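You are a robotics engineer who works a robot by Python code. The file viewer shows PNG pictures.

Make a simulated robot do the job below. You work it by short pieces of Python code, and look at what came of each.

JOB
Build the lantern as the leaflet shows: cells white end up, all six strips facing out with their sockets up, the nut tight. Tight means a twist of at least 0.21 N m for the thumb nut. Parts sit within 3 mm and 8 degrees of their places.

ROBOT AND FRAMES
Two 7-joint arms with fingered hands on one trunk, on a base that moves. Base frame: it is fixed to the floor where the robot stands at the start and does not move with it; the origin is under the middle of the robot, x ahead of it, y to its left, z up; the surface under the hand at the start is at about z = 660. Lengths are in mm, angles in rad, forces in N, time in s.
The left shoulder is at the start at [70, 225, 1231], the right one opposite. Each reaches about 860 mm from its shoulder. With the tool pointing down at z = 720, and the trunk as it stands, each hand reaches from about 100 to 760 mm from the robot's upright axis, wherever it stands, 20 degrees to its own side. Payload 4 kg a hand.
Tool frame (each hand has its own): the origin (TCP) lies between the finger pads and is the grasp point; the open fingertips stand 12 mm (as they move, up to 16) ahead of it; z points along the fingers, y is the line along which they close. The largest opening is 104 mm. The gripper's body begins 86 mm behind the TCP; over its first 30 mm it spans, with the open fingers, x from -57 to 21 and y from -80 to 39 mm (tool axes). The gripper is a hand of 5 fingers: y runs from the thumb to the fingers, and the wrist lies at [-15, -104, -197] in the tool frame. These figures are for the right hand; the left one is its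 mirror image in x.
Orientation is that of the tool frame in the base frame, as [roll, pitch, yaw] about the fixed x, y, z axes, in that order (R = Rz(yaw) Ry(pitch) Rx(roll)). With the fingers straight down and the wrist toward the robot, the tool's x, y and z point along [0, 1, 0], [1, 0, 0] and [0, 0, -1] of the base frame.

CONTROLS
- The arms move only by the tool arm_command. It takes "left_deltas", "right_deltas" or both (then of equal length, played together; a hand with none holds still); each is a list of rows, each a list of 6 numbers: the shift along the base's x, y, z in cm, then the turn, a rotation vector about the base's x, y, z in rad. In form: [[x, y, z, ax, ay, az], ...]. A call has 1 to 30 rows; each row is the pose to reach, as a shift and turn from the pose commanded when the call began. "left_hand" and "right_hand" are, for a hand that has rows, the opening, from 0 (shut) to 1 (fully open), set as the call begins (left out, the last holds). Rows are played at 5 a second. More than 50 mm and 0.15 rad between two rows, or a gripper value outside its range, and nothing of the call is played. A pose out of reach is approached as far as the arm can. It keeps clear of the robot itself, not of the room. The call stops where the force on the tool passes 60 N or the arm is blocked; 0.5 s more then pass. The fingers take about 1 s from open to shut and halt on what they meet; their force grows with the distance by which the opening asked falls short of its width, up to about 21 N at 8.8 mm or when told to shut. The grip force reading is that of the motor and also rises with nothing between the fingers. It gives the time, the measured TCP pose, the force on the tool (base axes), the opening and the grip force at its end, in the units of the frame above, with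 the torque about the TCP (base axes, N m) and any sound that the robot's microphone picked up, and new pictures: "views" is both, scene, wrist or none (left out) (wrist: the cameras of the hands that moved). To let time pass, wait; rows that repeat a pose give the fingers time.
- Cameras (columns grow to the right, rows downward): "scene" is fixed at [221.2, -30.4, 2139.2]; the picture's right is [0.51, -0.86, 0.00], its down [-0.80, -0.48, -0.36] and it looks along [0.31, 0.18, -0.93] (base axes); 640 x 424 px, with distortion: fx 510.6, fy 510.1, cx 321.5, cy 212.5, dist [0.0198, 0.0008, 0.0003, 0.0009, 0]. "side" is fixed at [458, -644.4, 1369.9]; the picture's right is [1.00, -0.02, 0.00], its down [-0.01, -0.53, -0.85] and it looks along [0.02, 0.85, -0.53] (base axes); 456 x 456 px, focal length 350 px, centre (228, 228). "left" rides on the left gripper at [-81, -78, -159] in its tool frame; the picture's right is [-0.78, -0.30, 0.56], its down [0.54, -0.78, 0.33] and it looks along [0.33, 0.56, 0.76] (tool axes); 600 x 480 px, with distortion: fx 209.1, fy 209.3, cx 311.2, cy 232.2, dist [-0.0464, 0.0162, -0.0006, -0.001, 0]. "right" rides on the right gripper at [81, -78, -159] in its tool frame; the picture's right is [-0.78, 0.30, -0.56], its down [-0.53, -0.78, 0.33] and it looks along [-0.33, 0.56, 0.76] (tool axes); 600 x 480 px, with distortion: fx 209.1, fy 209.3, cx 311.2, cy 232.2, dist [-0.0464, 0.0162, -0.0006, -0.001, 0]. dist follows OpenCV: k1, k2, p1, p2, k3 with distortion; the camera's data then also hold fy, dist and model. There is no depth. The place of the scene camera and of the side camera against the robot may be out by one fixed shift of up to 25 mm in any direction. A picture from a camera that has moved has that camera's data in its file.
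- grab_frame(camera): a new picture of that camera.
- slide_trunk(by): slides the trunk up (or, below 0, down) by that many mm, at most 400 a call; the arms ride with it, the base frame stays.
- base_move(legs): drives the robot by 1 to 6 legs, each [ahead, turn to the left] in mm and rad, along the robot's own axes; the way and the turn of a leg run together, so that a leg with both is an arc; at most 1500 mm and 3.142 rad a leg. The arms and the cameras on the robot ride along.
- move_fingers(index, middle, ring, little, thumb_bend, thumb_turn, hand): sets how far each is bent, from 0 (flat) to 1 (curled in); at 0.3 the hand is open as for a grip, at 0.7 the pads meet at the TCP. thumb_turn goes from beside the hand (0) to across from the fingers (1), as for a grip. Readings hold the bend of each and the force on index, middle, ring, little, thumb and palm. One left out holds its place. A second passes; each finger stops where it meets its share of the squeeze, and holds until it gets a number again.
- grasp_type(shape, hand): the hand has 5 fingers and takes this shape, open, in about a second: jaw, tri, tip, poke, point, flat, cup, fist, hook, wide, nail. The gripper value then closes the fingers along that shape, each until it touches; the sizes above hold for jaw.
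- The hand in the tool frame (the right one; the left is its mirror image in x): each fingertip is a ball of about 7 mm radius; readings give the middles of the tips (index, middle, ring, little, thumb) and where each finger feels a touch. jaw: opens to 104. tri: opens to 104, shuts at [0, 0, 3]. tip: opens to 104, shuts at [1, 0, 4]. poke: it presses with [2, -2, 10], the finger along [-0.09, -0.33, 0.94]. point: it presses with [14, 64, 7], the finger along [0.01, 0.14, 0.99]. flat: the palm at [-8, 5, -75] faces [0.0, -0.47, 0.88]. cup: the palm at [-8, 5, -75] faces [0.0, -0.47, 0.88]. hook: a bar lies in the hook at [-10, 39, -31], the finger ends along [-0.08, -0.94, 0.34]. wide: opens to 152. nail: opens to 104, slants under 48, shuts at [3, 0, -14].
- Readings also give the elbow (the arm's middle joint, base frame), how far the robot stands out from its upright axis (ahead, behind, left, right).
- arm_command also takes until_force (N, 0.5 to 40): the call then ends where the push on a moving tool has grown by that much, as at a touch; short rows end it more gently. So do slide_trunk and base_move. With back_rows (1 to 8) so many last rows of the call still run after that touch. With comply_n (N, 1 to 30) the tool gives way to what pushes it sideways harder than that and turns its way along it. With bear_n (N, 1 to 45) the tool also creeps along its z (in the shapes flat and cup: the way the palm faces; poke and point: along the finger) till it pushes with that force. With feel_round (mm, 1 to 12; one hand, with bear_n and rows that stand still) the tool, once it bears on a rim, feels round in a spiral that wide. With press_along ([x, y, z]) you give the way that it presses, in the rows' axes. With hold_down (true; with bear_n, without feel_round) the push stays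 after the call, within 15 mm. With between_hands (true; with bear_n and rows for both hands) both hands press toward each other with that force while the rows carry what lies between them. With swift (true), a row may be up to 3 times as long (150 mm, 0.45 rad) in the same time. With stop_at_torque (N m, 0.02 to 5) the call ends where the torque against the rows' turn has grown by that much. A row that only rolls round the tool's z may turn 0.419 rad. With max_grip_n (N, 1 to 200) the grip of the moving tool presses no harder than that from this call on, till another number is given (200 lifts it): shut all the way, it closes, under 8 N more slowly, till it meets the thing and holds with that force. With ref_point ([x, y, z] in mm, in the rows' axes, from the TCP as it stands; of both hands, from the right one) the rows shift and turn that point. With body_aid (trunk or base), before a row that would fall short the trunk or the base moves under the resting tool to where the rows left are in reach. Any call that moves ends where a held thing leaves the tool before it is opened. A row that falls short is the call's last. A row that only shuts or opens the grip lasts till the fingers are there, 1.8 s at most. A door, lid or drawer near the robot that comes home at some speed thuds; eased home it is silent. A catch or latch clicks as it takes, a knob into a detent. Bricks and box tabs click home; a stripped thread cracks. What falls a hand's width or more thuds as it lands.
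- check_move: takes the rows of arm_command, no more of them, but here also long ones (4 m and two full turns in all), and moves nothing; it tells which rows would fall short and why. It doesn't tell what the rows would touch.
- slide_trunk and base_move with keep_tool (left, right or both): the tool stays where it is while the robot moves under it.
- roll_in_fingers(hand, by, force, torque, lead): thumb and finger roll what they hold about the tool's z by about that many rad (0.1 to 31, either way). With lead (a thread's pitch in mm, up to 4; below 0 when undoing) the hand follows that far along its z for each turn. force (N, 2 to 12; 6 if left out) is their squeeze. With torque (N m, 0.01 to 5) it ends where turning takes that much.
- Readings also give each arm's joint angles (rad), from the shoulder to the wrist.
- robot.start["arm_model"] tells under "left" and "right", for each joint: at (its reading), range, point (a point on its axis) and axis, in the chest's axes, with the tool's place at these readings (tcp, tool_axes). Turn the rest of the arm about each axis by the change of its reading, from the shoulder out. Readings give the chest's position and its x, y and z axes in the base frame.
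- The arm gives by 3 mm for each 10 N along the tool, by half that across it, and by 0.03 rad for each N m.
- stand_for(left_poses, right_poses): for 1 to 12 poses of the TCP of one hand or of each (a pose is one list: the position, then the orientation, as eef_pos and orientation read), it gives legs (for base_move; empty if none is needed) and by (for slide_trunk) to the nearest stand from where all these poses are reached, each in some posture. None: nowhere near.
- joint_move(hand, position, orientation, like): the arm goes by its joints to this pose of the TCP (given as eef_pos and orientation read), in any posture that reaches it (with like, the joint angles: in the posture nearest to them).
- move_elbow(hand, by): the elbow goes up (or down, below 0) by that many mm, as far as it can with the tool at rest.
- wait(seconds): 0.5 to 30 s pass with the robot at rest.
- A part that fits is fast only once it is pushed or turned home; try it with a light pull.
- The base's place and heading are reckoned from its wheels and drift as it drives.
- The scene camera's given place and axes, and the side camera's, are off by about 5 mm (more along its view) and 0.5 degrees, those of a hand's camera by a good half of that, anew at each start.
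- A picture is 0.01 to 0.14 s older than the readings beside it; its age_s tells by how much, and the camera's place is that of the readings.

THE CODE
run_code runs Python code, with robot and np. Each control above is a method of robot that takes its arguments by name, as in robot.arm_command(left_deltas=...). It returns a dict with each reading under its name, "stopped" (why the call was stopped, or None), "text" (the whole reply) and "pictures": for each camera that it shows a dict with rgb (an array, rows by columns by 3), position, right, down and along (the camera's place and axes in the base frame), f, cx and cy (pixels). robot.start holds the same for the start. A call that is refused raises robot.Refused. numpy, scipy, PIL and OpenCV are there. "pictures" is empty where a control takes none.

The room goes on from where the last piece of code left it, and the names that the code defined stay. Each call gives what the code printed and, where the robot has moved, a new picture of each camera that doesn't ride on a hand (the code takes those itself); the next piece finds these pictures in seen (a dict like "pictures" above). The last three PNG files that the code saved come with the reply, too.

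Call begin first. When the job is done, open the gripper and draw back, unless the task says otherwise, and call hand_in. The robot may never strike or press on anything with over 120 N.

Request:
begin()

```text
The code runs in /workdir/runs/start0.
clock: 0.0
left_eef_pos: [419.6, 439.8, 951.5]
left_orientation: [-3.141, 0.0, 1.571]
left_ft_force: [0.4, -0.3, -0.5]
left_wrist_torque: [0.03, -0.03, 0.02]
left_finger_gap: 103.6
left_finger_force: 0.0
left_shape: jaw
left_bend: [0.3, 0.3, 0.3, 0.3, 0.3, 0.97]
left_finger forces: [0.1, 0.0, 0.0, 0.1, 0.1, 0.0]
left_fingertips: [[-6.1, 58.5, 2.7], [10.7, 58.7, 4.0], [28.0, 59.7, -0.5], [42.9, 57.2, -18.7], [-0.3, -58.8, 2.4]]
left_joint angles: [-0.112, 0.653, 0.538, 2.129, 0.819, -1.567, -0.023]
left_elbow: [59.2, 433.9, 975.4]
right_eef_pos: [506.3, 43.7, 1013.1]
right_orientation: [-3.141, 0.0, 1.569]
right_ft_force: [0.1, 0.8, 0.1]
right_wrist_torque: [-0.02, -0.01, 0.0]
right_finger_gap: 103.7
right_finger_force: 0.1
right_shape: jaw
right_bend: [0.3, 0.3, 0.3, 0.3, 0.3, 0.97]
right_finger forces: [0.1, 0.0, 0.1, 0.1, 0.1, 0.0]
right_fingertips: [[6.4, 58.1, 2.9], [-11.8, 59.3, 4.4], [-27.5, 59.0, 0.7], [-42.3, 57.1, -18.7], [-0.5, -58.9, 2.2]]
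right_joint angles: [1.375, 0.225, -1.435, 1.845, -2.382, 1.696, -1.634]
right_elbow: [386.8, -280.2, 1171.7]
trunk travel left (down, up): [-726.0, 214.0]
robot x, y, heading: [0.1, -0.2, -0.0]
stands out: [583.0, 270.0, 513.0, 336.0]
chest position: [0.6, 0.2, 1231.4]
chest axes: [[1.0, 0.0, -0.0002], [0.0, 1.0, -0.0002], [0.0002, 0.0002, 1.0]]
at 0 s; pictures: scene, side
```

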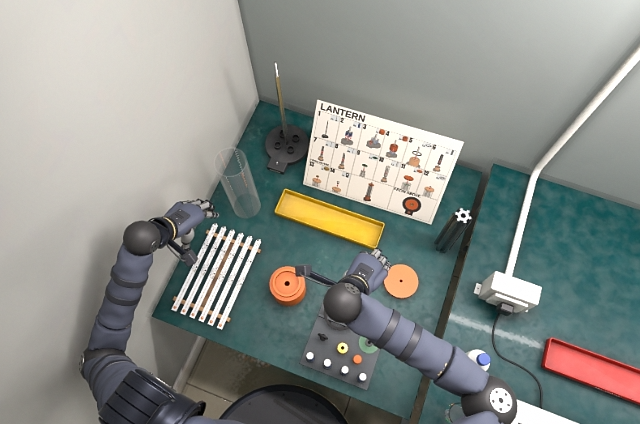

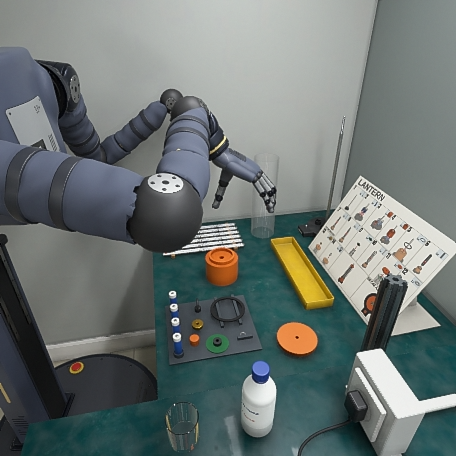

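```python
from PIL import Image
import cv2, json
print(robot.start.keys())
print(json.dumps(robot.start['arm_model'], default=str)[:3000])
def save(p, name, scale=1, crop=None):
    im = p['rgb'] if isinstance(p, dict) else p
    if crop is not None:
        x0,y0,x1,y1 = crop
        im = im[y0:y1, x0:x1]
    if scale!=1:
        im = cv2.resize(im, None, fx=scale, fy=scale, interpolation=cv2.INTER_CUBIC)
    Image.fromarray(im).save(name)
L = robot.grab_frame(camera='left'); R = robot.grab_frame(camera='right')
print(L.keys(), L['text'])
pl = L['pictures']['left']; pr = R['pictures']['right']
print({k:v for k,v in pl.items() if k!='rgb'})
save(pl,'l.png',2); save(pr,'r.png',2)
save(robot.start['pictures']['scene'],'s.png',4,(150,50,490,400))
```

```text
dict_keys(['stopped', 'text', 'clock', 'left_eef_pos', 'left_orientation', 'left_ft_force', 'left_wrist_torque', 'left_finger_gap', 'left_finger_force', 'left_shape', 'left_bend', 'left_finger forces', 'left_fingertips', 'left_joint angles', 'left_elbow', 'right_eef_pos', 'right_orientation', 'right_ft_force', 'right_wrist_torque', 'right_finger_gap', 'right_finger_force', 'right_shape', 'right_bend', 'right_finger forces', 'right_fingertips', 'right_joint angles', 'right_elbow', 'trunk travel left (down, up)', 'robot x, y, heading', 'stands out', 'chest position', 'chest axes', 'pictures', 'arm_model'])
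{"left": {"at": [-0.11153, 0.65206, 0.53686, 2.12948, 0.81926, -1.56765, -0.02321], "range": [[-1.15192, 2.96706], [-0.40143, 2.56563], [-2.56563, 2.56563], [0.03491, 2.51327], [-2.86234, 2.86234], [-2.00713, 2.00713], [-3.00197, 3.00197]], "point": [[69.8, 154.8, 0.1], [69.8, 224.8, 0.1], [61.1, 284.9, -78.1], [58.4, 433.2, -256.3], [145.7, 450.1, -208.0], [314.4, 454.9, -81.6], [347.5, 454.9, -125.6]], "axis": [[0.0, -1.0, -0.0002], [0.9938, 0.0, -0.1112], [0.0883, -0.607, 0.7898], [0.4503, -0.6829, -0.5752], [-0.8003, -0.0229, -0.5992], [0.0181, -0.9997, 0.0142], [-0.6018, 0.0004, 0.7986]], "slides": [false, false, false, false, false, false, false], "tcp": [418.9, 439.9, -278.9], "tool_axes": [[0.0005, 1.0, -0.0002], [1.0, -0.0005, 0.0], [0.0, -0.0002, -1.0]]}, "right": {"at": [1.37462, 0.22515, -1.43536, 1.84499, -2.38272, 1.69576, -1.63433], "range": [[-1.15192, 2.96706], [-0.40143, 2.56563], [-2.56563, 2.56563], [0.03491, 2.51327], [-2.86234, 2.86234], [-2.00713, 2.00713], [-3.00197, 3.00197]], "point": [[69.8, -155.2, 0.1], [69.8, -225.2, 0.0], [164.5, -247.3, -18.8], [390.2, -279.6, -60.8], [407.5, -180.4, -50.3], [402.3, 28.3, -21.3], [435.4, 28.3, -65.3]], "axis": [[0.0, -1.0, -0.0002], [-0.1947, 0.0002, -0.9809], [0.9561, -0.2233, -0.1898], [0.1634, -0.1318, 0.9777], [-0.0246, 0.9902, 0.1376], [-0.7971, 0.0636, -0.6004], [0.6016, 0.0, -0.7988]], "slides": [false, false, false, false, false, false, false], "tcp": [506.7, 43.3, -218.6], "tool_axes": [[0.0001, 1.0, 0.0001], [1.0, -0.0001, -0.0002], [-0.0002, 0.0001, -1.0]]}}
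dict_keys(['stopped', 'text', 'taken', 'pictures']) taken
{'position': array([ 341.7,  359. , 1111.3]), 'right': array([-0.2955, -0.7764, -0.5566]), 'down': array([-0.7774,  0.534 , -0.3323]), 'along': array([ 0.5552,  0.3345, -0.7615]), 'f': 209.1, 'cx': 311.2, 'cy': 232.2, 'fy': 209.3, 'dist': array([-0.0464,  0.0162, -0.0006, -0.001 ,  0.    ]), 'model': 'radial', 'age_s': 0.033}
at 0 s; pictures: l.png, r.png, s.png
```

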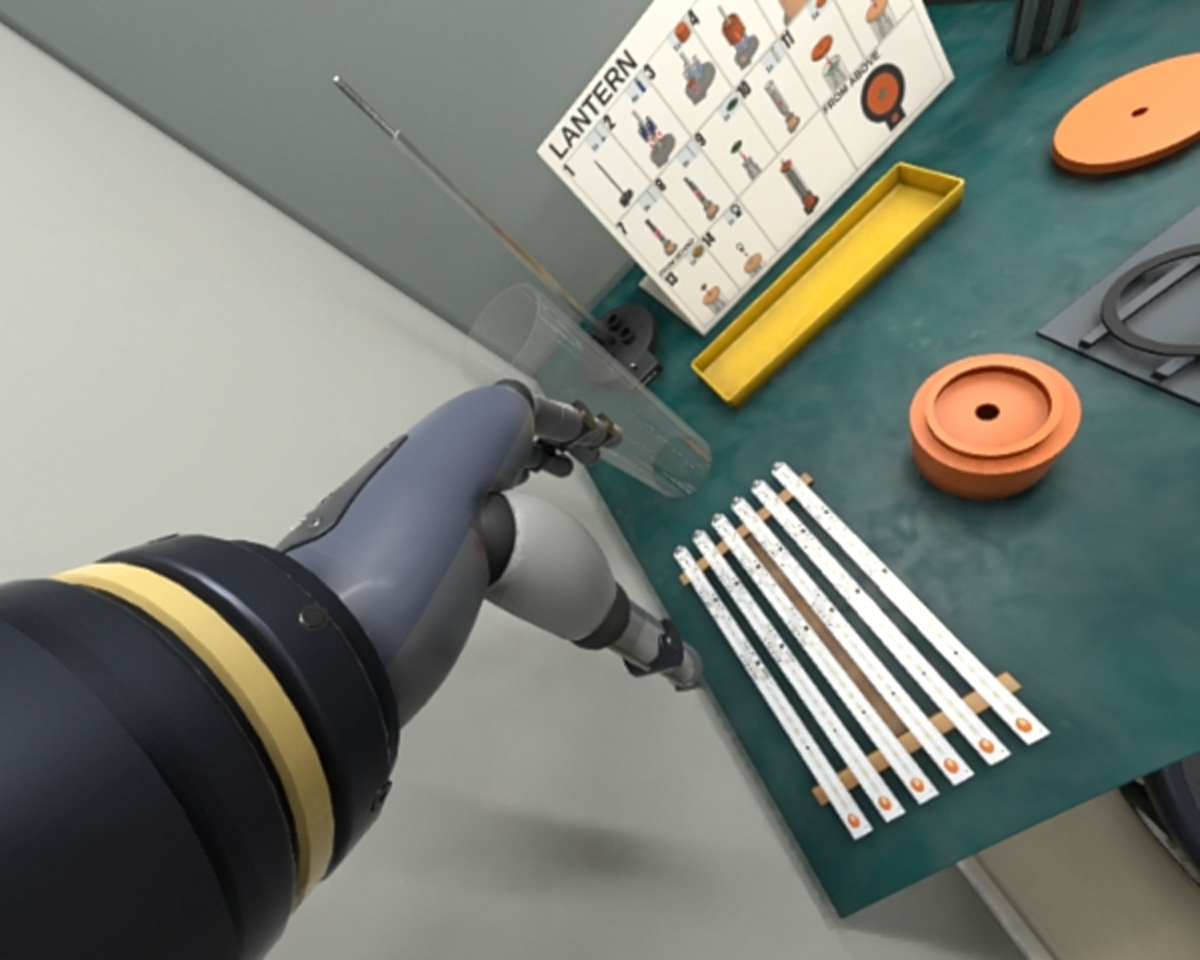

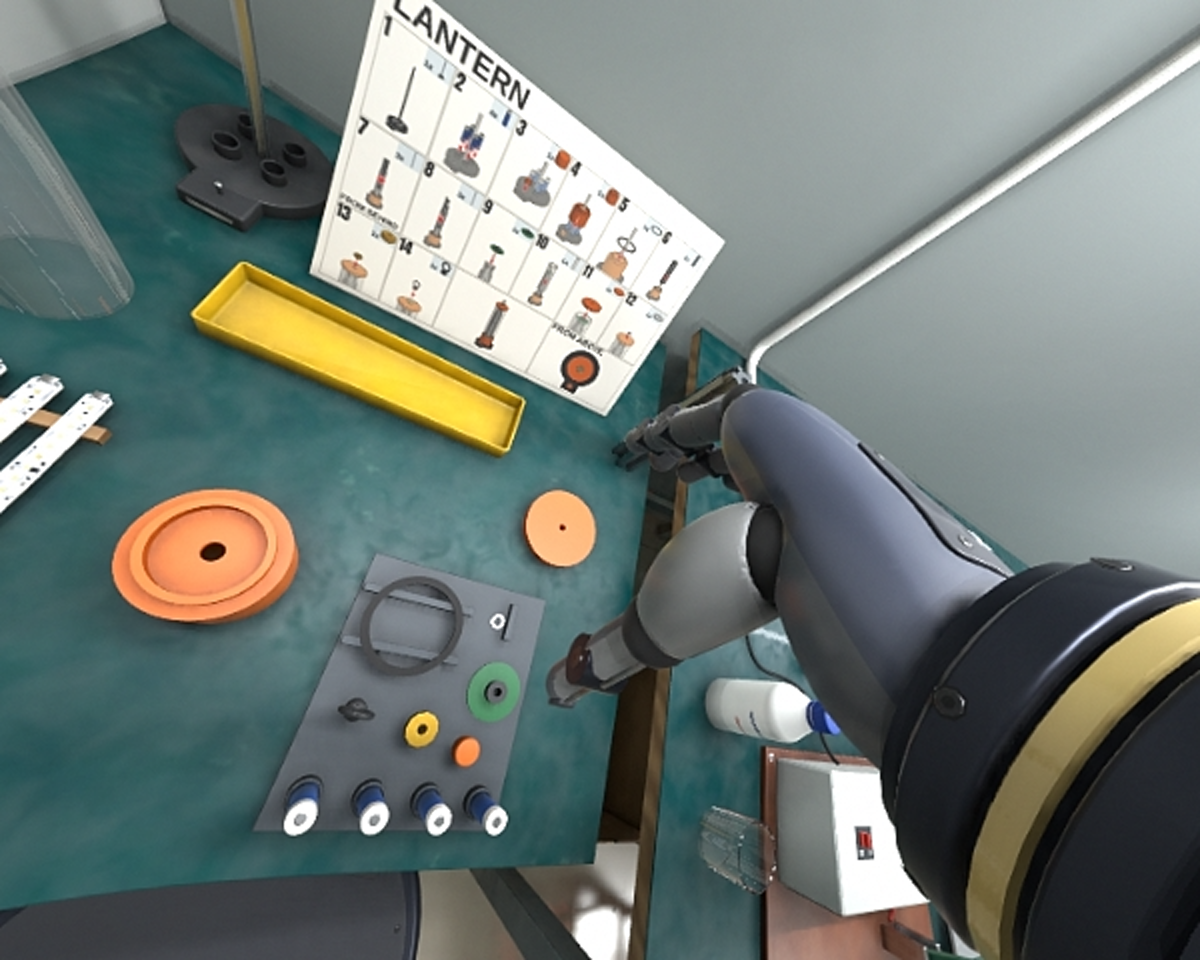

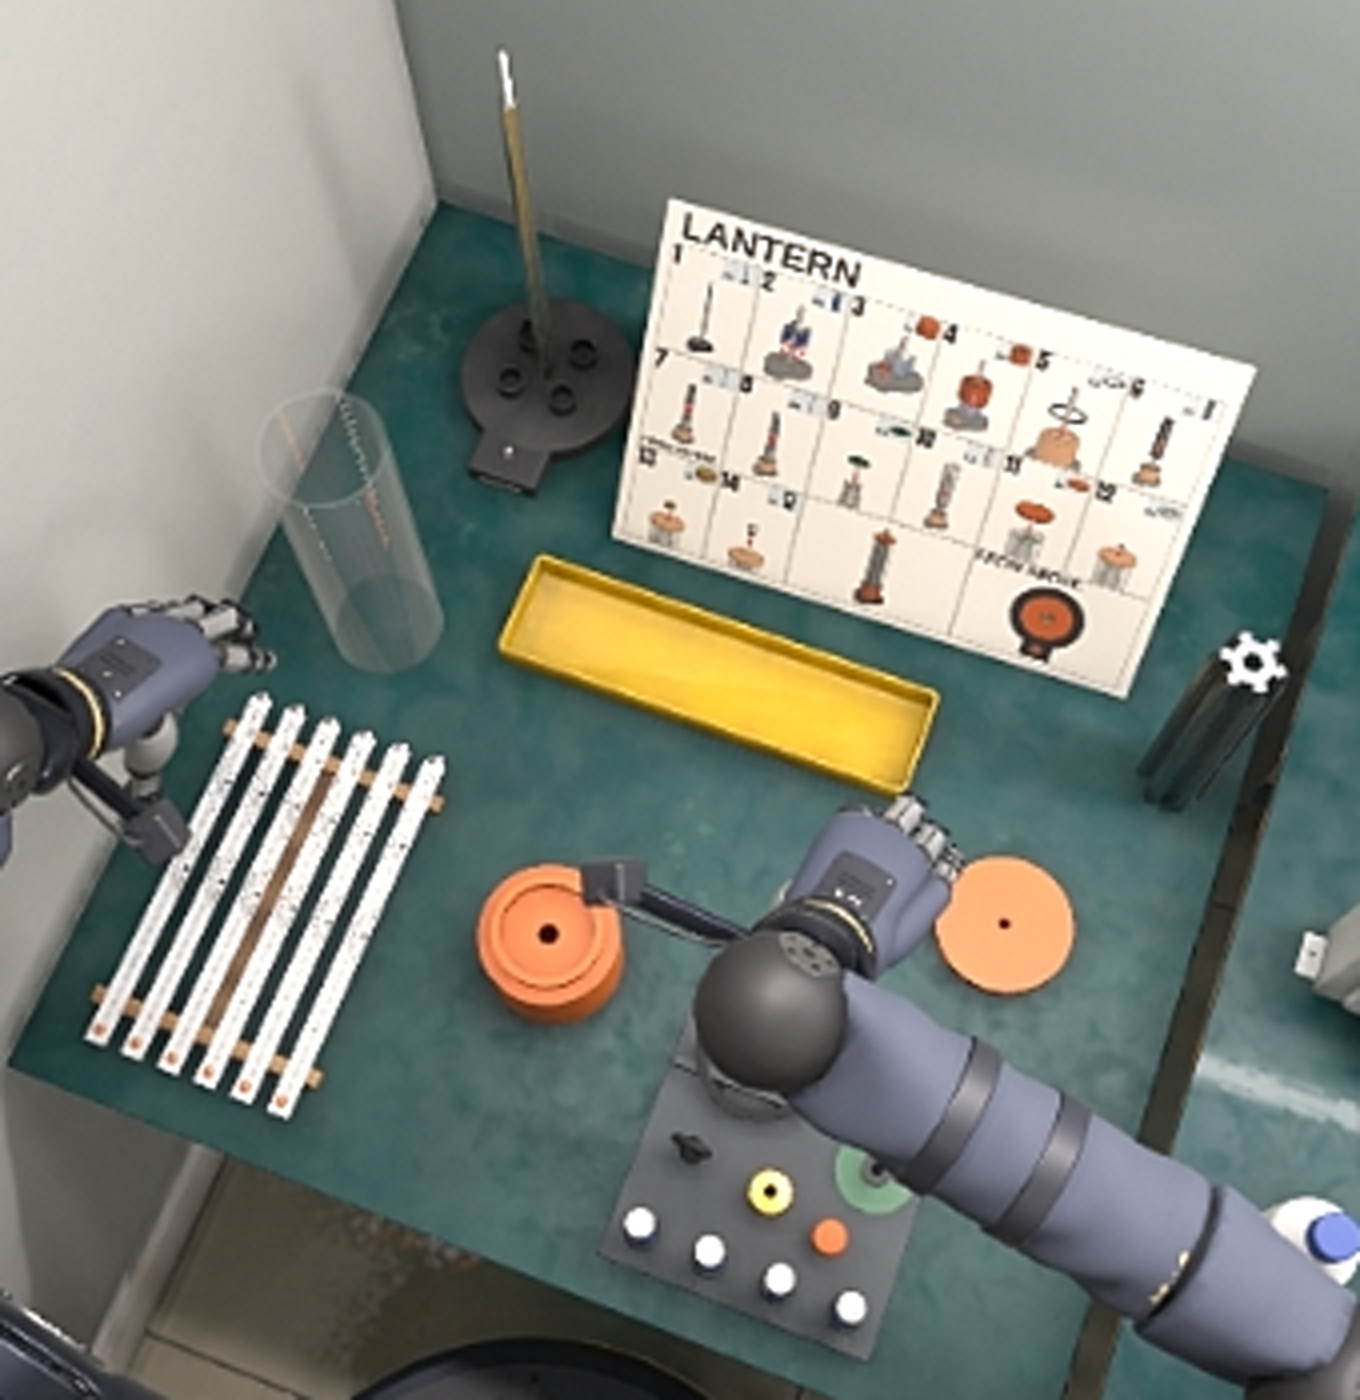

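```python
import os, time
from scipy.spatial.transform import Rotation as Rot
from scipy.optimize import least_squares
np.set_printoptions(precision=3, suppress=True, linewidth=160)
lib = r'''
import numpy as np, cv2
from PIL import Image
from scipy.spatial.transform import Rotation as Rot
from scipy.optimize import least_squares
def A(*a): return np.array(a if len(a)>1 else a[0], float)
def unit(v): v=np.array(v,float); return v/np.linalg.norm(v)
def camK(p):
    return np.array([[p['f'],0,p['cx']],[0,p.get('fy',p['f']),p['cy']],[0,0,1.]]), np.array(p.get('dist',np.zeros(5)),float)
def camR(p):
    M=np.array([p['right'],p['down'],p['along']],float).T
    u,s,vt=np.linalg.svd(M); return u@vt
def ray(p,uv):
    K,D=camK(p)
    n=cv2.undistortPointsIter(np.array(uv,float).reshape(-1,1,2),K,D,None,None,(3,50,1e-8)).reshape(-1,2)
    d=(camR(p)@np.c_[n,np.ones(len(n))].T).T
    d/=np.linalg.norm(d,axis=1)[:,None]
    return d[0] if np.ndim(uv)==1 else d
def proj(p,X):
    K,D=camK(p)
    Y=(np.array(X,float).reshape(-1,3)-p['position'])@camR(p)
    x=Y[:,0]/Y[:,2]; y=Y[:,1]/Y[:,2]; r2=x*x+y*y
    k=1+D[0]*r2+D[1]*r2*r2+D[4]*r2**3
    xd=x*k+2*D[2]*x*y+D[3]*(r2+2*x*x); yd=y*k+D[2]*(r2+2*y*y)+2*D[3]*x*y
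    uv=np.c_[K[0,0]*xd+K[0,2],K[1,1]*yd+K[1,2]]
    return uv[0] if np.ndim(X)==1 else uv
def onz(p,uv,z):
    d=ray(p,uv); o=np.array(p['position'])
    if d.ndim==1: return o+d*(z-o[2])/d[2]
    return o+d*((z-o[2])/d[:,2])[:,None]
def onplane(p,uv,P,n):
    d=ray(p,uv); o=np.array(p['position'])
    if d.ndim==1: return o+d*((P-o)@n)/(d@n)
    return o+d*(((P-o)@n)/(d@n))[:,None]
def tri(*obs):
    M=np.zeros((3,3)); b=np.zeros(3)
    for p,uv in obs:
        d=ray(p,uv); Q=np.eye(3)-np.outer(d,d); M+=Q; b+=Q@p['position']
    X=np.linalg.solve(M,b)
    res=[float(np.linalg.norm(np.cross(X-p['position'],ray(p,uv)))) for p,uv in obs]
    return X,np.round(res,1)
def rectify(p,O,ex,ey,w,h,s):
    # picture of the plane O+u*ex+v*ey, u in 0..w, v in 0..h, s px a mm
    u,v=np.meshgrid(np.arange(int(w*s))/s,np.arange(int(h*s))/s)
    X=O+u.reshape(-1,1)*ex+v.reshape(-1,1)*ey
    uv=proj(p,X).astype(np.float32)
    return cv2.remap(p['rgb'],uv[:,0].reshape(u.shape),uv[:,1].reshape(u.shape),cv2.INTER_CUBIC)
def save(p, name, scale=1, crop=None):
    im = p['rgb'] if isinstance(p, dict) else p
    if crop is not None:
        x0,y0,x1,y1 = [int(c) for c in crop]
        im = im[max(y0,0):y1, max(x0,0):x1]
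    if scale!=1:
        im = cv2.resize(im, None, fx=scale, fy=scale, interpolation=cv2.INTER_CUBIC)
    Image.fromarray(np.ascontiguousarray(im)).save(name)
def rpy2R(o): return Rot.from_euler('xyz',o).as_matrix()
def R2rpy(R): return Rot.from_matrix(R).as_euler('xyz')
def rv(v): return Rot.from_rotvec(v).as_matrix()
def Rz(a): return rv([0,0,np.radians(a)])
def Ry(a): return rv([0,np.radians(a),0])
def Rx(a): return rv([np.radians(a),0,0])
RD=np.array([[0,1,0],[1,0,0],[0,0,-1.]]).T
'''
open('lib.py','w').write(lib); exec(lib)
S0=robot.start['pictures']['scene']; D0=robot.start['pictures']['side']; L0=pl; R0=pr
def sc(u,v): return (150+(u+.5)/4-.5, 50+(v+.5)/4-.5)
def h2(u,v): return ((u+.5)/2-.5,(v+.5)/2-.5)
print('leaf TL',tri((S0,sc(670,198)),(L0,h2(538,151)),(D0,(360,176))))
print('leaf TR',tri((S0,sc(1256,368)),(R0,h2(725,241))))
print('leaf BL',tri((S0,sc(612,537)),(L0,h2(703,335)),(R0,h2(310,273))))
print('leaf BR',tri((S0,sc(1127,697)),(L0,h2(955,77)),(R0,h2(605,415))))
print('rod top',tri((S0,sc(502,52)),(L0,h2(336,78)),(D0,(344,117))))
print('housing hole',tri((S0,sc(549,934)),(L0,h2(987,411)),(R0,h2(212,551))))
print('lid hole',tri((S0,sc(1004,923)),(L0,h2(1139,111)),(R0,h2(562,527))))
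print('nut',tri((S0,sc(770,1191)),(R0,h2(422,729)),(D0,(198,323))))
print('core top',tri((S0,sc(1252,661)),(D0,(396,279))))
for n,uv in dict(base=(545,372),tube=(388,622),tray1=(541,556),tray2=(940,692),tray3=(910,795),tray4=(498,652),tc=(8,1065),tc2=(440,200),tc3=(1328,490),core=(1175,780),s1=(95,1043),s6=(280,1118),s1t=(262,693),s6t=(437,757)).items():
    print(n,onz(S0,sc(*uv),660))
```

```text
leaf TL (array([907.783, 396.308, 922.613]), array([3.7, 6.1, 7.4]))
leaf TR (array([994.167,  -8.663, 931.104]), array([5.8, 5.8]))
leaf BL (array([759.643, 365.651, 679.089]), array([7.1, 3.6, 3.6]))
leaf BR (array([854.686, -40.462, 669.302]), array([8.6, 3.5, 6.1]))
rod top (array([ 851.217,  482.677, 1088.364]), array([4. , 6.2, 6.8]))
housing hole (array([457.739, 226.147, 741.294]), array([5.8, 3.6, 3.7]))
lid hole (array([646.523, -43.603, 681.391]), array([6.9, 5.2, 3.9]))
nut (array([391.375,   5.577, 672.91 ]), array([2. , 1.5, 0.7]))
core top (array([ 809.624, -102.449,  907.885]), array([0.8, 0.8]))
base [864.244 488.155 660.   ]
tube [614.351 475.646 660.   ]
tray1 [723.088 403.038 660.   ]
tray2 [783.329  77.804 660.   ]
tray3 [698.624  58.087 660.   ]
tray4 [637.084 388.265 660.   ]
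tc [189.065 518.747 660.   ]
tc2 [958.549 652.722 660.   ]
tc3 [1093.255 -106.766  660.   ]
core [ 811.6   -108.323  660.   ]
s1 [233.52  474.589 660.   ]
s6 [257.713 329.274 660.   ]
s1t [515.655 526.139 660.   ]
s6t [541.116 381.845 660.   ]
at 0 s; pictures: none, as the robot has not moved
```

```python
lib2 = r'''
ST={'last':robot.start}
CMD={}
def pose(h,r=None):
    r=r or ST['last']
    return A(r[h+'_eef_pos']), rpy2R(r[h+'_orientation'])
def sync(h=None):
    for k in ([h] if h else ['left','right']): CMD[k]=pose(k)
def upd(r):
    if 'left_eef_pos' in r or 'right_eef_pos' in r:
        d=dict(ST['last']); d.update(r); ST['last']=d
    return r
def brief(h,r=None):
    r=r or ST['last']
    f=lambda k,n=1:np.round(np.array(r[h+'_'+k],float),n).tolist()
    print(h[0].upper(),'t=%.0f'%r['clock'],'p',f('eef_pos'),'F',f('ft_force'),'T',f('wrist_torque',2),'gap',r[h+'_finger_gap'],'grip',r[h+'_finger_force'],'ff',f('finger forces'),('STOP: '+str(r['stopped'])) if r.get('stopped') else '', ('SOUND '+str([r[k] for k in r if 'sound' in k or 'heard' in k])) if any('sound' in k or 'heard' in k for k in r) else '')
def rows_to(p0,R0,way,step=30,rstep=0.12):
    rows=[]; pa,Ra=p0,R0
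    for p,R in way:
        p=pa if p is None else A(p); R=Ra if R is None else R
        w=Rot.from_matrix(R@Ra.T).as_rotvec()
        n=int(max(1,np.ceil(np.linalg.norm(p-pa)/step-1e-6),np.ceil(np.linalg.norm(w)/rstep-1e-6)))
        for i in range(1,n+1):
            rows.append((pa+(p-pa)*i/n, rv(w*i/n)@Ra))
        pa,Ra=p,R
    return rows
def enc(p0,R0,rows):
    return [list(map(float,np.r_[(p-p0)/10,Rot.from_matrix(R@R0.T).as_rotvec()])) for p,R in rows]
def path(h,way,step=30,rstep=0.12,grip=None,hold=0,quiet=False,**kw):
    p0,R0=CMD[h]
    rows=rows_to(p0,R0,way,step,rstep); rows+= [rows[-1]]*hold
    while rows:
        ch,rows=rows[:30],rows[30:]
        a={h+'_deltas':enc(*CMD[h],ch)}
        if grip is not None: a[h+'_hand']=float(grip)
        r=robot.arm_command(**a,**kw); ST['last']={k:v for k,v in ST['last'].items() if 'sound' not in k and 'heard' not in k}; upd(r); ST['r']=r
        if r['stopped'] or kw.get('bear_n') or kw.get('comply_n') or 'short' in r['text']:
            sync(h)
            if r['stopped'] or 'short' in r['text']:
                if not r['stopped']: print('TEXT',[l for l in r['text'].split('\n') if 'short' in l])
                break
        else: CMD[h]=ch[-1]
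    if not quiet: brief(h)
    return r
def go(h,p=None,R=None,**kw): return path(h,[(p,R)],**kw)
def rel(h,d,**kw): return go(h,CMD[h][0]+A(d),**kw)
def chk(h,way):
    p0,R0=CMD[h]
    rows=rows_to(p0,R0,way,400,1.0)
    r=robot.check_move(**{h+'_deltas':enc(p0,R0,rows)})
    return r['text']
def grab(c): return robot.grab_frame(camera=c)['pictures'][c]
CAMP={'right':A(81,-78,-159),'left':A(-81,-78,-159)}
def rot_a2b(a,b):
    a=unit(a);b=unit(b);v=np.cross(a,b);s=np.linalg.norm(v)
    return rv(v/s*np.arctan2(s,a@b)) if s>1e-9 else np.eye(3)
'''
open('lib2.py','w').write(lib2); exec(lib2); sync()
TL,TR,BL,BR=A(905,396,923),A(995,-12,925),A(760,366,675),A(852,-42,672)
lex=unit(TR-TL+BR-BL); ley=unit(BL-TL+BR-TR); ln=np.cross(ley,lex); print(lex,ley,ln)
Rv=Rz(-35)@RD
Rv=rot_a2b(Rv@unit([.55,.5,.67]),-ln)@Rv
print(Rv)
for u,v in [(70,70),(210,70),(350,70),(70,170),(210,170),(350,170)]:
    C=TL+lex*u+ley*v+ln*175
    p=C-Rv@CAMP['right']
    print(u,v,p,chk('right',[(p,Rv)]))
```

```text
[ 0.218 -0.976 -0.001] [-0.496 -0.103 -0.862] [-0.842 -0.188  0.506]
[[ 0.56   0.805  0.197]
 [ 0.815 -0.578  0.043]
 [ 0.148  0.136 -0.98 ]]
70 70 [786.966 183.267 794.021] right hand would fall short: row 1 (row 1: the arm is stretched; short by 156.0 mm and 0.262 rad; no clear posture reaches the last pose from here; it does with the base 300.0 mm ahead and 0.0 to the left and the trunk moved by -300.0; with body_aid the robot looks for a place from which the rows are in reach)
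right fingertips at the last pose, as now bent (base frame): [[838.0, 155.0, 799.0], [830.0, 140.0, 796.0], [819.0, 126.0, 797.0], [806.0, 114.0, 813.0], [740.0, 217.0, 783.0]]
210 70 [817.443  46.625 793.853] right hand would fall short: row 1 (row 1: the arm is stretched; short by 107.0 mm and 0.175 rad; no clear posture reaches the last pose from here; it does with the base 200.0 mm ahead and 0.0 to the left; with body_aid the robot looks for a place from which the rows are in reach)
right fingertips at the last pose, as now bent (base frame): [[869.0, 18.0, 799.0], [860.0, 4.0, 796.0], [850.0, -10.0, 797.0], [836.0, -22.0, 813.0], [771.0, 81.0, 783.0]]
350 70 [847.919 -90.017 793.686] right hand would fall short: row 2 (row 2: the arm is stretched; short by 93.0 mm and 0.14 rad; no clear posture reaches the last pose from here; it does with the base 100.0 mm ahead and 0.0 to the left and the trunk moved by -150.0; with body_aid the robot looks for a place from which the rows are in reach)
right fingertips at the last pose, as now bent (base frame): [[899.0, -119.0, 799.0], [891.0, -133.0, 795.0], [880.0, -147.0, 797.0], [867.0, -159.0, 813.0], [801.0, -56.0, 783.0]]
70 170 [737.395 172.94  707.788] right hand would fall short: row 2 (row 2: the arm would meet the robot's body; short by 157.0 mm and 0.244 rad; no clear posture reaches the last pose from here; it does with the base 200.0 mm ahead and 0.0 to the left and the trunk moved by -300.0; with body_aid the robot looks for a place from which the rows are in reach)
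right fingertips at the last pose, as now bent (base frame): [[789.0, 144.0, 713.0], [780.0, 130.0, 710.0], [770.0, 116.0, 711.0], [756.0, 104.0, 727.0], [691.0, 207.0, 697.0]]
210 170 [767.872  36.298 707.621] right hand would fall short: row 2 (row 2: the arm is stretched; short by 100.0 mm and 0.157 rad; no clear posture reaches the last pose from here; it does with the base 100.0 mm ahead and 0.0 to the left and the trunk moved by -150.0; with body_aid the robot looks for a place from which the rows are in reach)
right fingertips at the last pose, as now bent (base frame): [[819.0, 8.0, 713.0], [811.0, -7.0, 709.0], [800.0, -21.0, 711.0], [787.0, -33.0, 727.0], [721.0, 70.0, 697.0]]
350 170 [ 798.349 -100.345  707.453] right hand would fall short: row 2 (row 2: joint 4 at its end (1 is at the shoulder); short by 84.0 mm and 0.122 rad; the last pose is in reach with the trunk moved by -200.0 mm; with body_aid the robot looks for a place from which the rows are in reach)
right fingertips at the last pose, as now bent (base frame): [[850.0, -129.0, 713.0], [841.0, -143.0, 709.0], [831.0, -157.0, 711.0], [817.0, -169.0, 727.0], [752.0, -66.0, 697.0]]
at 0 s; pictures: scene, side
```

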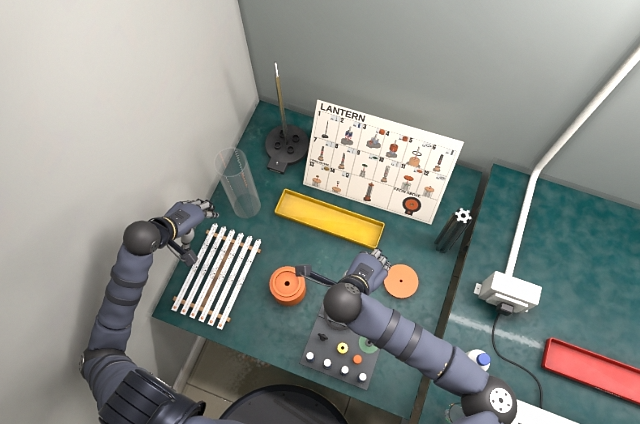

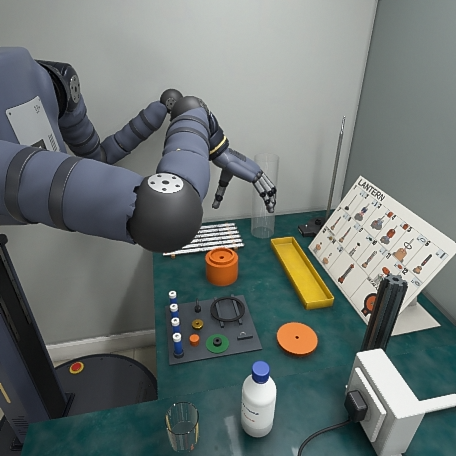

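```python
lib3 = r'''
AM=robot.start['arm_model']
def chest():
    r=ST['last']; return A(r['chest position']), np.array(r['chest axes'],float).T
def fk(h,q,ch=None,full=False):
    m=AM[h]; R=np.eye(3); t=np.zeros(3); pts=[]; axs=[]
    for i in range(7):
        a=unit(m['axis'][i]); c=A(m['point'][i])
        pts.append(R@c+t); axs.append(R@a)
        th=q[i]-m['at'][i]; K=np.array([[0,-a[2],a[1]],[a[2],0,-a[0]],[-a[1],a[0],0]])
        Ri=np.eye(3)+np.sin(th)*K+(1-np.cos(th))*K@K
        t=R@(c-Ri@c)+t; R=R@Ri
    p=R@A(m['tcp'])+t; Rt=R@np.array(m['tool_axes']).T
    cp,cR=ch or chest()
    if full: return cR@p+cp,cR@Rt,np.array(pts)@cR.T+cp,np.array(axs)@cR.T
    return cR@p+cp,cR@Rt
def ik(h,p,R,q0=None,ch=None,it=60):
    q=A(ST['last'][h+'_joint angles']) if q0 is None else A(q0)
    lo,hi=np.array(AM[h]['range']).T; lo=lo+.06; hi=hi-.06
    for k in range(it):
        pp,RR,pts,axs=fk(h,q,ch,True)
        e=np.r_[(p-pp)/300,Rot.from_matrix(R@RR.T).as_rotvec()]
        if np.linalg.norm(e)<1e-3: break
        J=np.r_[np.cross(axs,pp-pts).T/300,axs.T]
        for _ in range(2):
            dq=J.T@np.linalg.solve(J@J.T+1e-3*np.eye(6),e)
            bl=((q<=lo+1e-6)&(dq<0))|((q>=hi-1e-6)&(dq>0))
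            if not bl.any(): break
            J=J*(~bl)
        dq*=min(1,0.35/np.abs(dq).max()) if np.abs(dq).max()>0 else 1
        q=np.clip(q+dq,lo,hi)
    return q,float(np.linalg.norm(e))
def Q(h): return A(ST['last'][h+'_joint angles'])
def campose(h,p,R):
    s=1 if h=='right' else -1
    return dict(position=p+R@CAMP[h],right=R@A(-.78,.3*s,-.56*s),down=R@A(-.53*s,-.78,.33),along=R@A(-.33*s,.56,.76),f=209.1,fy=209.3,cx=311.2,cy=232.2,dist=A(-0.0464,0.0162,-0.0006,-0.001,0))
'''
open('lib3.py','w').write(lib3); exec(lib3)
for h in ['left','right']:
    p,R,pts,axs=fk(h,Q(h),full=True); print(p,pose(h)[0]); print(((pts-p)@R)[3:], (axs@R)[4:])
    P={'left':L0,'right':R0}[h]; pp,RR=pose(h)
    print('cam in tool',(P['position']-pp)@RR, RR.T@camR(P))
print(robot.check_move(right_deltas=[[0,0,0,0,0,0]])['text'])
```

```text
[419.458 440.758 952.575] [419.6 439.8 951.5]
[[  -6.816 -360.616  -22.766]
 [  10.093 -273.288  -71.011]
 [  14.908 -104.508 -197.303]
 [  14.934  -71.408 -153.303]] [[-0.023 -0.801  0.599]
 [-1.     0.018 -0.014]
 [-0.    -0.602 -0.799]]
cam in tool [ -80.784  -78.011 -159.754] [[-0.776  0.534  0.334]
 [-0.295 -0.777  0.556]
 [ 0.557  0.333  0.761]]
[ 507.194   43.539 1012.916] [ 506.3   43.7 1013.1]
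[[-322.899 -116.375 -157.797]
 [-223.691  -99.126 -168.304]
 [ -14.991 -104.438 -197.281]
 [ -14.992  -71.329 -153.287]] [[ 0.99  -0.025 -0.137]
 [ 0.063 -0.797  0.601]
 [-0.     0.602  0.799]]
cam in tool [  81.76   -77.841 -158.354] [[-0.777 -0.534 -0.334]
 [ 0.295 -0.777  0.556]
 [-0.556  0.333  0.761]]
every row is in reach
right fingertips at the last pose, as now bent (base frame): [[565.0, 50.0, 1009.0], [566.0, 33.0, 1008.0], [566.0, 16.0, 1012.0], [564.0, 1.0, 1031.0], [448.0, 44.0, 1010.0]]
at 0 s; pictures: scene, side
```

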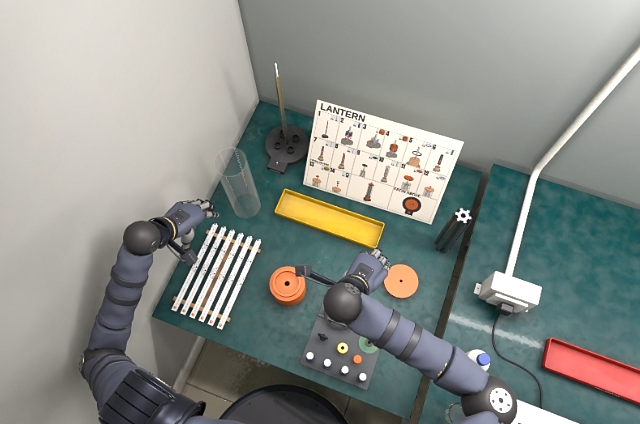

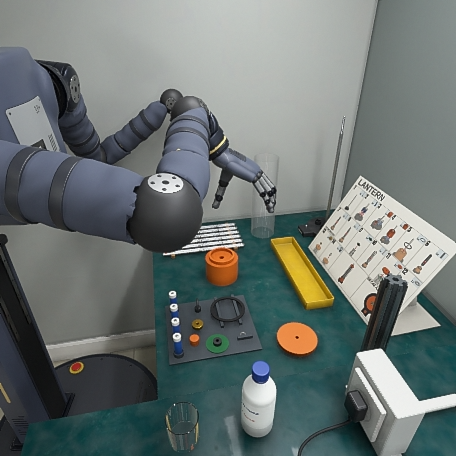

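```python
lib4 = r'''
def hand_spheres(h):
    s=1 if h=='right' else -1
    H=[(6,59,3,10),(-11,59,4,10),(-28,60,0,10),(-43,57,-19,10),(0,-60,2,10),(6,60,-30,14),(-30,60,-35,14),(0,40,-70,22),(-35,40,-70,22),(0,-50,-35,16),(0,-40,-75,24),(-15,0,-100,42),(-15,-40,-125,42),(-15,-71,-153,45),(-15,-104,-197,52),(81,-78,-159,25),(45,-80,-165,18)]
    H=np.array(H,float); H[:,0]*=s; return H
def arm_spheres(h,q,ch=None):
    p,R,pts,axs=fk(h,q,ch,True); H=hand_spheres(h)
    S=[np.c_[H[:,:3]@R.T+p,H[:,3]]]
    for t in np.linspace(0,1,6): S.append(np.r_[pts[3]*(1-t)+pts[5]*t,62-14*t][None])
    for t in np.linspace(0.3,1,4): S.append(np.r_[pts[1]*(1-t)+pts[3]*t,62][None])
    return np.vstack(S),p,R
def d_cyl(S,c,r,top):
    dr=np.linalg.norm(S[:,:2]-A(c)[:2],axis=1)-r; dz=S[:,2]-top
    return np.where((dr>0)&(dz>0),np.hypot(dr,dz),np.maximum(dr,dz))-S[:,3]
def d_leaf(S):
    X=S[:,:3]-TL; u=X@lex; v=X@ley; n=X@ln
    du=np.maximum(0,np.maximum(-u,u-418)); dv=np.maximum(0,-v)
    return np.sqrt(du**2+dv**2+np.maximum(n,0)**2)-S[:,3]
'''
open('lib4.py','w').write(lib4); exec(lib4)
from scipy.optimize import minimize
def clear0(S):
    return np.r_[d_leaf(S)-30,d_cyl(S,(610,476),45,950)-45,d_cyl(S,(855,485),8,1090)-45,d_cyl(S,(808,-105),25,910)-40,S[:,2]-S[:,3]-715,d_cyl(S,(457,226),55,745)-30]
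def leafview(h,u0,u1,v0,v1,q0,ch=None,wq=0.02):
    P=np.array([TL+lex*u+ley*v for u in (u0,u1) for v in (v0,v1)])
    lo,hi=np.array(AM[h]['range']).T
    def ev(q):
        S,p,R=arm_spheres(h,q,ch); c=campose(h,p,R)
        uv=proj(c,P); a=proj(c,P+lex)-uv; b=proj(c,P+ley)-uv
        mag=np.array([np.linalg.svd(np.c_[a[i],b[i]])[1][1] for i in range(4)])
        x=uv[:,0] if h=='right' else 600-uv[:,0]; y=uv[:,1]
        free=np.maximum(275-x,170-y)
        fr=((P-c['position'])@c['along'])
        return mag,np.r_[clear0(S)/30,(x-10)/50,(590-x)/50,(y-10)/50,(470-y)/50,free/50,(fr-30)/30],p,R,uv
    f=lambda q:-np.log(ev(q)[0]).mean()+wq*((q-q0)**2).sum()+3*(np.minimum(ev(q)[1],0)**2).sum()
    bd=list(zip(lo+.15,hi-.15)); bd[3]=(0.45,2.35)
    o=minimize(f,q0,bounds=bd,method='L-BFGS-B',options=dict(maxiter=80))
    m,c,p,R,uv=ev(o.x); return o.x,p,R,m,c.min()
cp,cR=chest()
for dz in (0,-100):
  for box in [(0,140,30,200),(140,280,30,200),(280,415,30,200)]:
    q,p,R,m,c=leafview('right',*box,Q('right'),(cp+A(0,0,dz),cR)); print(dz,box,q,p,R[:,2],m,c)
```

```text
0 (0, 140, 30, 200) [ 1.207 -0.251 -1.965  0.45  -2.712  0.609 -1.272] [753.343  85.736 841.458] [ 0.376  0.191 -0.907] [1.168 0.96  0.833 0.747] -0.006263375562779175
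0 (140, 280, 30, 200) [ 1.341 -0.251 -2.057  0.458 -2.712  0.791 -2.048] [796.983   9.464 926.247] [ 0.518 -0.454 -0.725] [0.926 1.298 0.678 0.794] -0.008098161288975803
0 (280, 415, 30, 200) [ 1.375  0.225 -1.435  1.845 -2.382  1.696 -1.634] [ 507.194   43.539 1012.916] [-0.001  0.    -1.   ] [0.404 0.358 0.338 0.297] -0.31790709201538336
-100 (0, 140, 30, 200) [ 1.167 -0.175 -1.491  0.903 -2.712  1.072 -1.154] [665.795 164.974 792.211] [ 0.212  0.439 -0.873] [1.178 0.727 0.915 0.684] -0.01927555000383677
-100 (140, 280, 30, 200) [ 1.454  0.373 -1.389  1.659 -2.484  1.658 -1.599] [629.93  -60.707 965.977] [ 0.177  0.006 -0.984] [0.896 0.632 0.635 0.508] -0.030887705398723143
-100 (280, 415, 30, 200) [ 1.309  0.4   -1.496  0.937 -2.583  0.641 -1.894] [ 814.281 -173.288  855.22 ] [ 0.369  0.125 -0.921] [1.207 0.977 0.84  0.739] -0.011310869274082052
at 0 s; pictures: none, as the robot has not moved
```

```python
Rv1=Ry(-8)@Rz(-15)@RD
p=A(690,60,900)
q,e=ik('right',p,Rv1); print(q,e, clear0(arm_spheres('right',q)[0]).min())
t=chk('right',[(p,Rv1)]); print(t)
if t.startswith('every'):
    r=go('right',p,Rv1,step=25)
    print(r['text'])
    V=[grab('right')]
    save(V[0],'r.png',2)
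    save(rectify(V[0],TL-lex*10-ley*10,lex,ley,440,315,3.5),'leaf.png')
```

```text
[ 1.253 -0.083 -1.535  0.92  -2.643  1.239 -1.656] 0.00023051615751176746 59.33300706308397
every row is in reach
right fingertips at the last pose, as now bent (base frame): [[748.0, 51.0, 904.0], [745.0, 34.0, 903.0], [740.0, 18.0, 906.0], [731.0, 4.0, 924.0], [634.0, 75.0, 889.0]]
R t=2 p [692.6, 61.4, 900.0] F [0.4, -0.3, 0.2] T [-0.01, 0.0, 0.02] gap 103.7 grip 0.1 ff [0.0, 0.0, 0.0, 0.0, 0.0, 0.0]  
clock: 2.3
left_eef_pos: [419.8, 440.3, 951.0]
left_orientation: [-3.141, 0.0, 1.571]
left_ft_force: [-0.2, 0.0, -0.2]
left_wrist_torque: [-0.04, 0.01, -0.01]
left_finger_gap: 103.6
left_finger_force: 0.1
left_shape: jaw
left_bend: [0.3, 0.3, 0.3, 0.3, 0.3, 0.97]
left_finger forces: [0.1, 0.0, 0.1, 0.1, 0.0, 0.0]
left_fingertips: [[-6.1, 58.5, 2.7], [10.7, 58.7, 4.0], [28.0, 59.7, -0.5], [42.9, 57.2, -18.7], [-0.3, -58.8, 2.4]]
left_joint angles: [-0.113, 0.651, 0.536, 2.128, 0.817, -1.566, -0.024]
left_elbow: [59.3, 433.6, 975.4]
right_eef_pos: [692.6, 61.4, 900.0]
right_orientation: [3.009, -0.03, 1.314]
right_ft_force: [0.4, -0.3, 0.2]
right_wrist_torque: [-0.01, 0.0, 0.02]
right_finger_gap: 103.7
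right_finger_force: 0.1
right_shape: jaw
right_bend: [0.3, 0.3, 0.3, 0.3, 0.3, 0.97]
right_finger forces: [0.0, 0.0, 0.0, 0.0, 0.0, 0.0]
right_fingertips: [[6.4, 58.1, 2.9], [-11.8, 59.3, 4.4], [-27.5, 59.0, 0.7], [-42.3, 57.1, -18.7], [-0.5, -58.9, 2.2]]
right_joint angles: [1.285, -0.094, -1.6, 0.895, -2.585, 1.211, -1.635]
right_elbow: [382.0, -172.9, 1139.6]
right joints allow a turn about the tool's z of: [0.349, -1.047]
trunk travel left (down, up): [-726.0, 214.0]
robot x, y, heading: [0.1, -0.2, -0.0]
stands out: [761.0, 270.0, 513.0, 308.0]
chest position: [0.2, -0.1, 1232.4]
chest axes: [[1.0, 0.0, -0.0003], [0.0, 1.0, -0.0005], [0.0003, 0.0005, 1.0]]
at 2 s; pictures: scene, side, r.png, leaf.png
```

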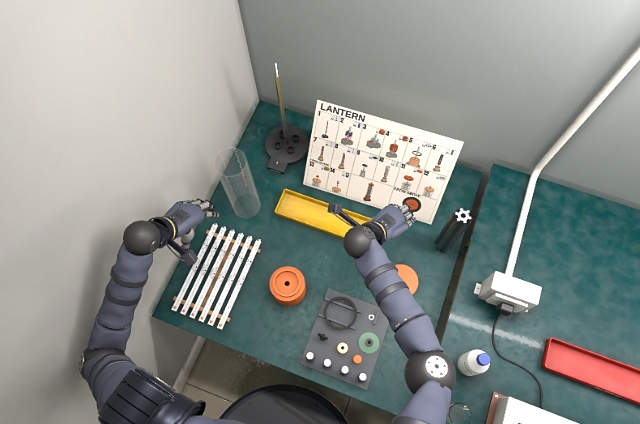

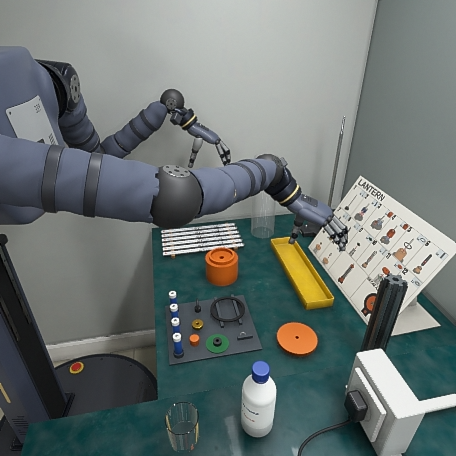

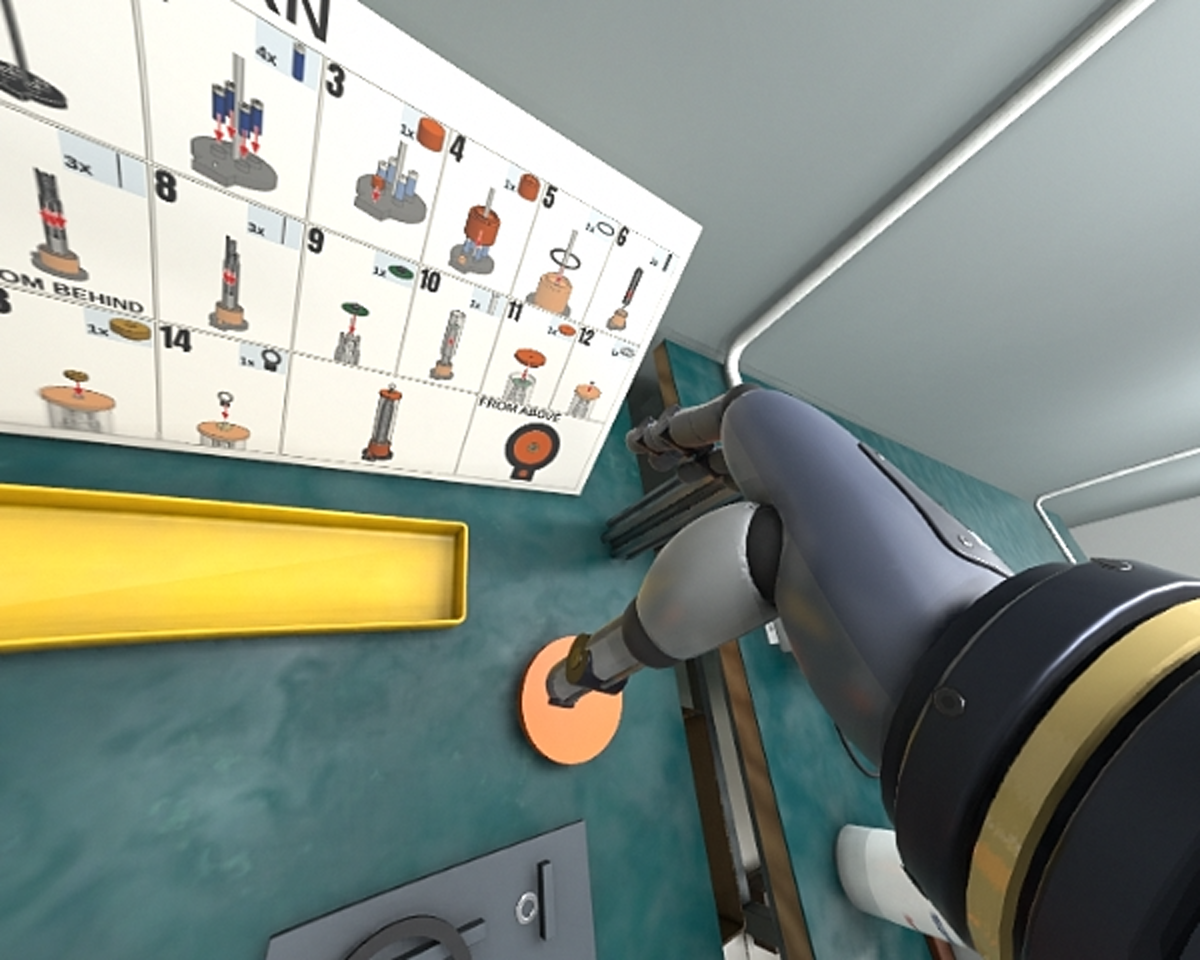

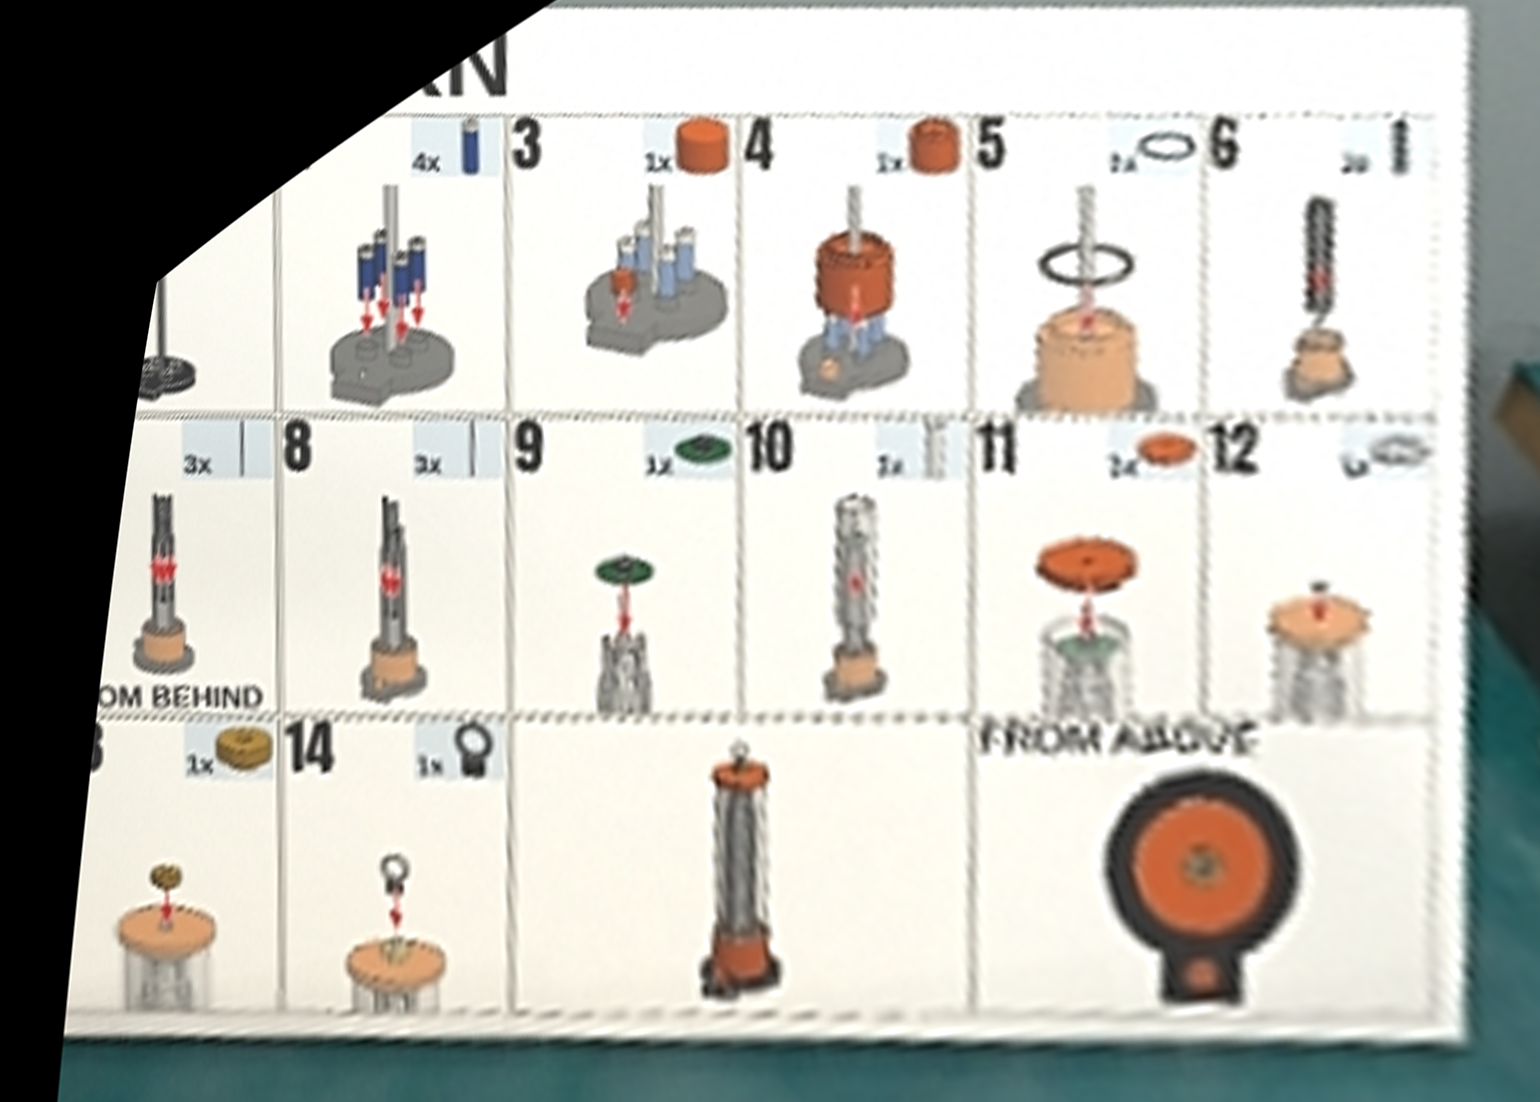

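```python
VIEWS=[]
def look(h,name=None,scale=2,crop=None):
    P=grab(h); P=dict(P); P['h']=h; P['tcp']=pose(h); P['q']=Q(h); P['id']=len(VIEWS); VIEWS.append(P)
    if name: save(P,name,scale,crop)
    return P
for P,h in ((L0,'left'),(R0,'right')):
    P['h']=h; P['tcp']=pose(h,robot.start); P['id']=len(VIEWS); P['q']=A(robot.start[h+'_joint angles']); VIEWS.append(P)
look('right')
def safe_go(h,p,R,clear=None,**kw):
    t=chk(h,[(p,R)])
    if not t.startswith('every'): print('NO',t.split('\n')[0]); return None
    if clear:
        q=Q(h); m=1e9
        for pp,RR in rows_to(*CMD[h],[(p,R)],40,0.2):
            q,e=ik(h,pp,RR,q); m=min(m,clear(arm_spheres(h,q)[0]).min())
        if m<-10: print('CLEAR',m); return None
    return go(h,p,R,**kw)
Rv2=Ry(-12)@Rz(-8)@RD
if safe_go('right',A(735,-10,900),Rv2,clear0,step=25):
    P=look('right'); save(rectify(P,TL+lex*130+ley*10,lex,ley,290,280,4.5),'leaf.png')
Rv3=Ry(-15)@Rz(-15)@RD
if safe_go('right',A(760,-150,1020),Rv3,None,step=25):
    P=look('right','r.png')
for P in VIEWS:
    pp,RR=P['tcp']; print((P['position']-pp)@RR, np.degrees(Rot.from_matrix(RR.T@camR(P)).as_rotvec()), fk(P['h'],P['q'])[0]-pp)
```

```text
CLEAR -16.653428456989367
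R t=5 p [761.0, -150.6, 1020.2] F [0.0, -0.1, -0.4] T [-0.01, 0.0, 0.01] gap 103.7 grip 0.1 ff [0.0, 0.0, 0.0, 0.1, 0.0, 0.1]  
[ -80.784  -78.011 -159.754] [ -38.623  -38.507 -143.659] [-0.915  0.47   2.193]
[  81.76   -77.841 -158.354] [-38.574  38.556 143.666] [ 0.116 -0.673  0.784]
[  81.179  -78.496 -156.784] [-38.502  38.673 143.706] [-0.975 -1.051 -0.19 ]
[  82.555  -78.759 -158.845] [-38.528  38.452 143.65 ] [-1.203  0.281 -0.013]
at 5 s; pictures: scene, side, r.png
```

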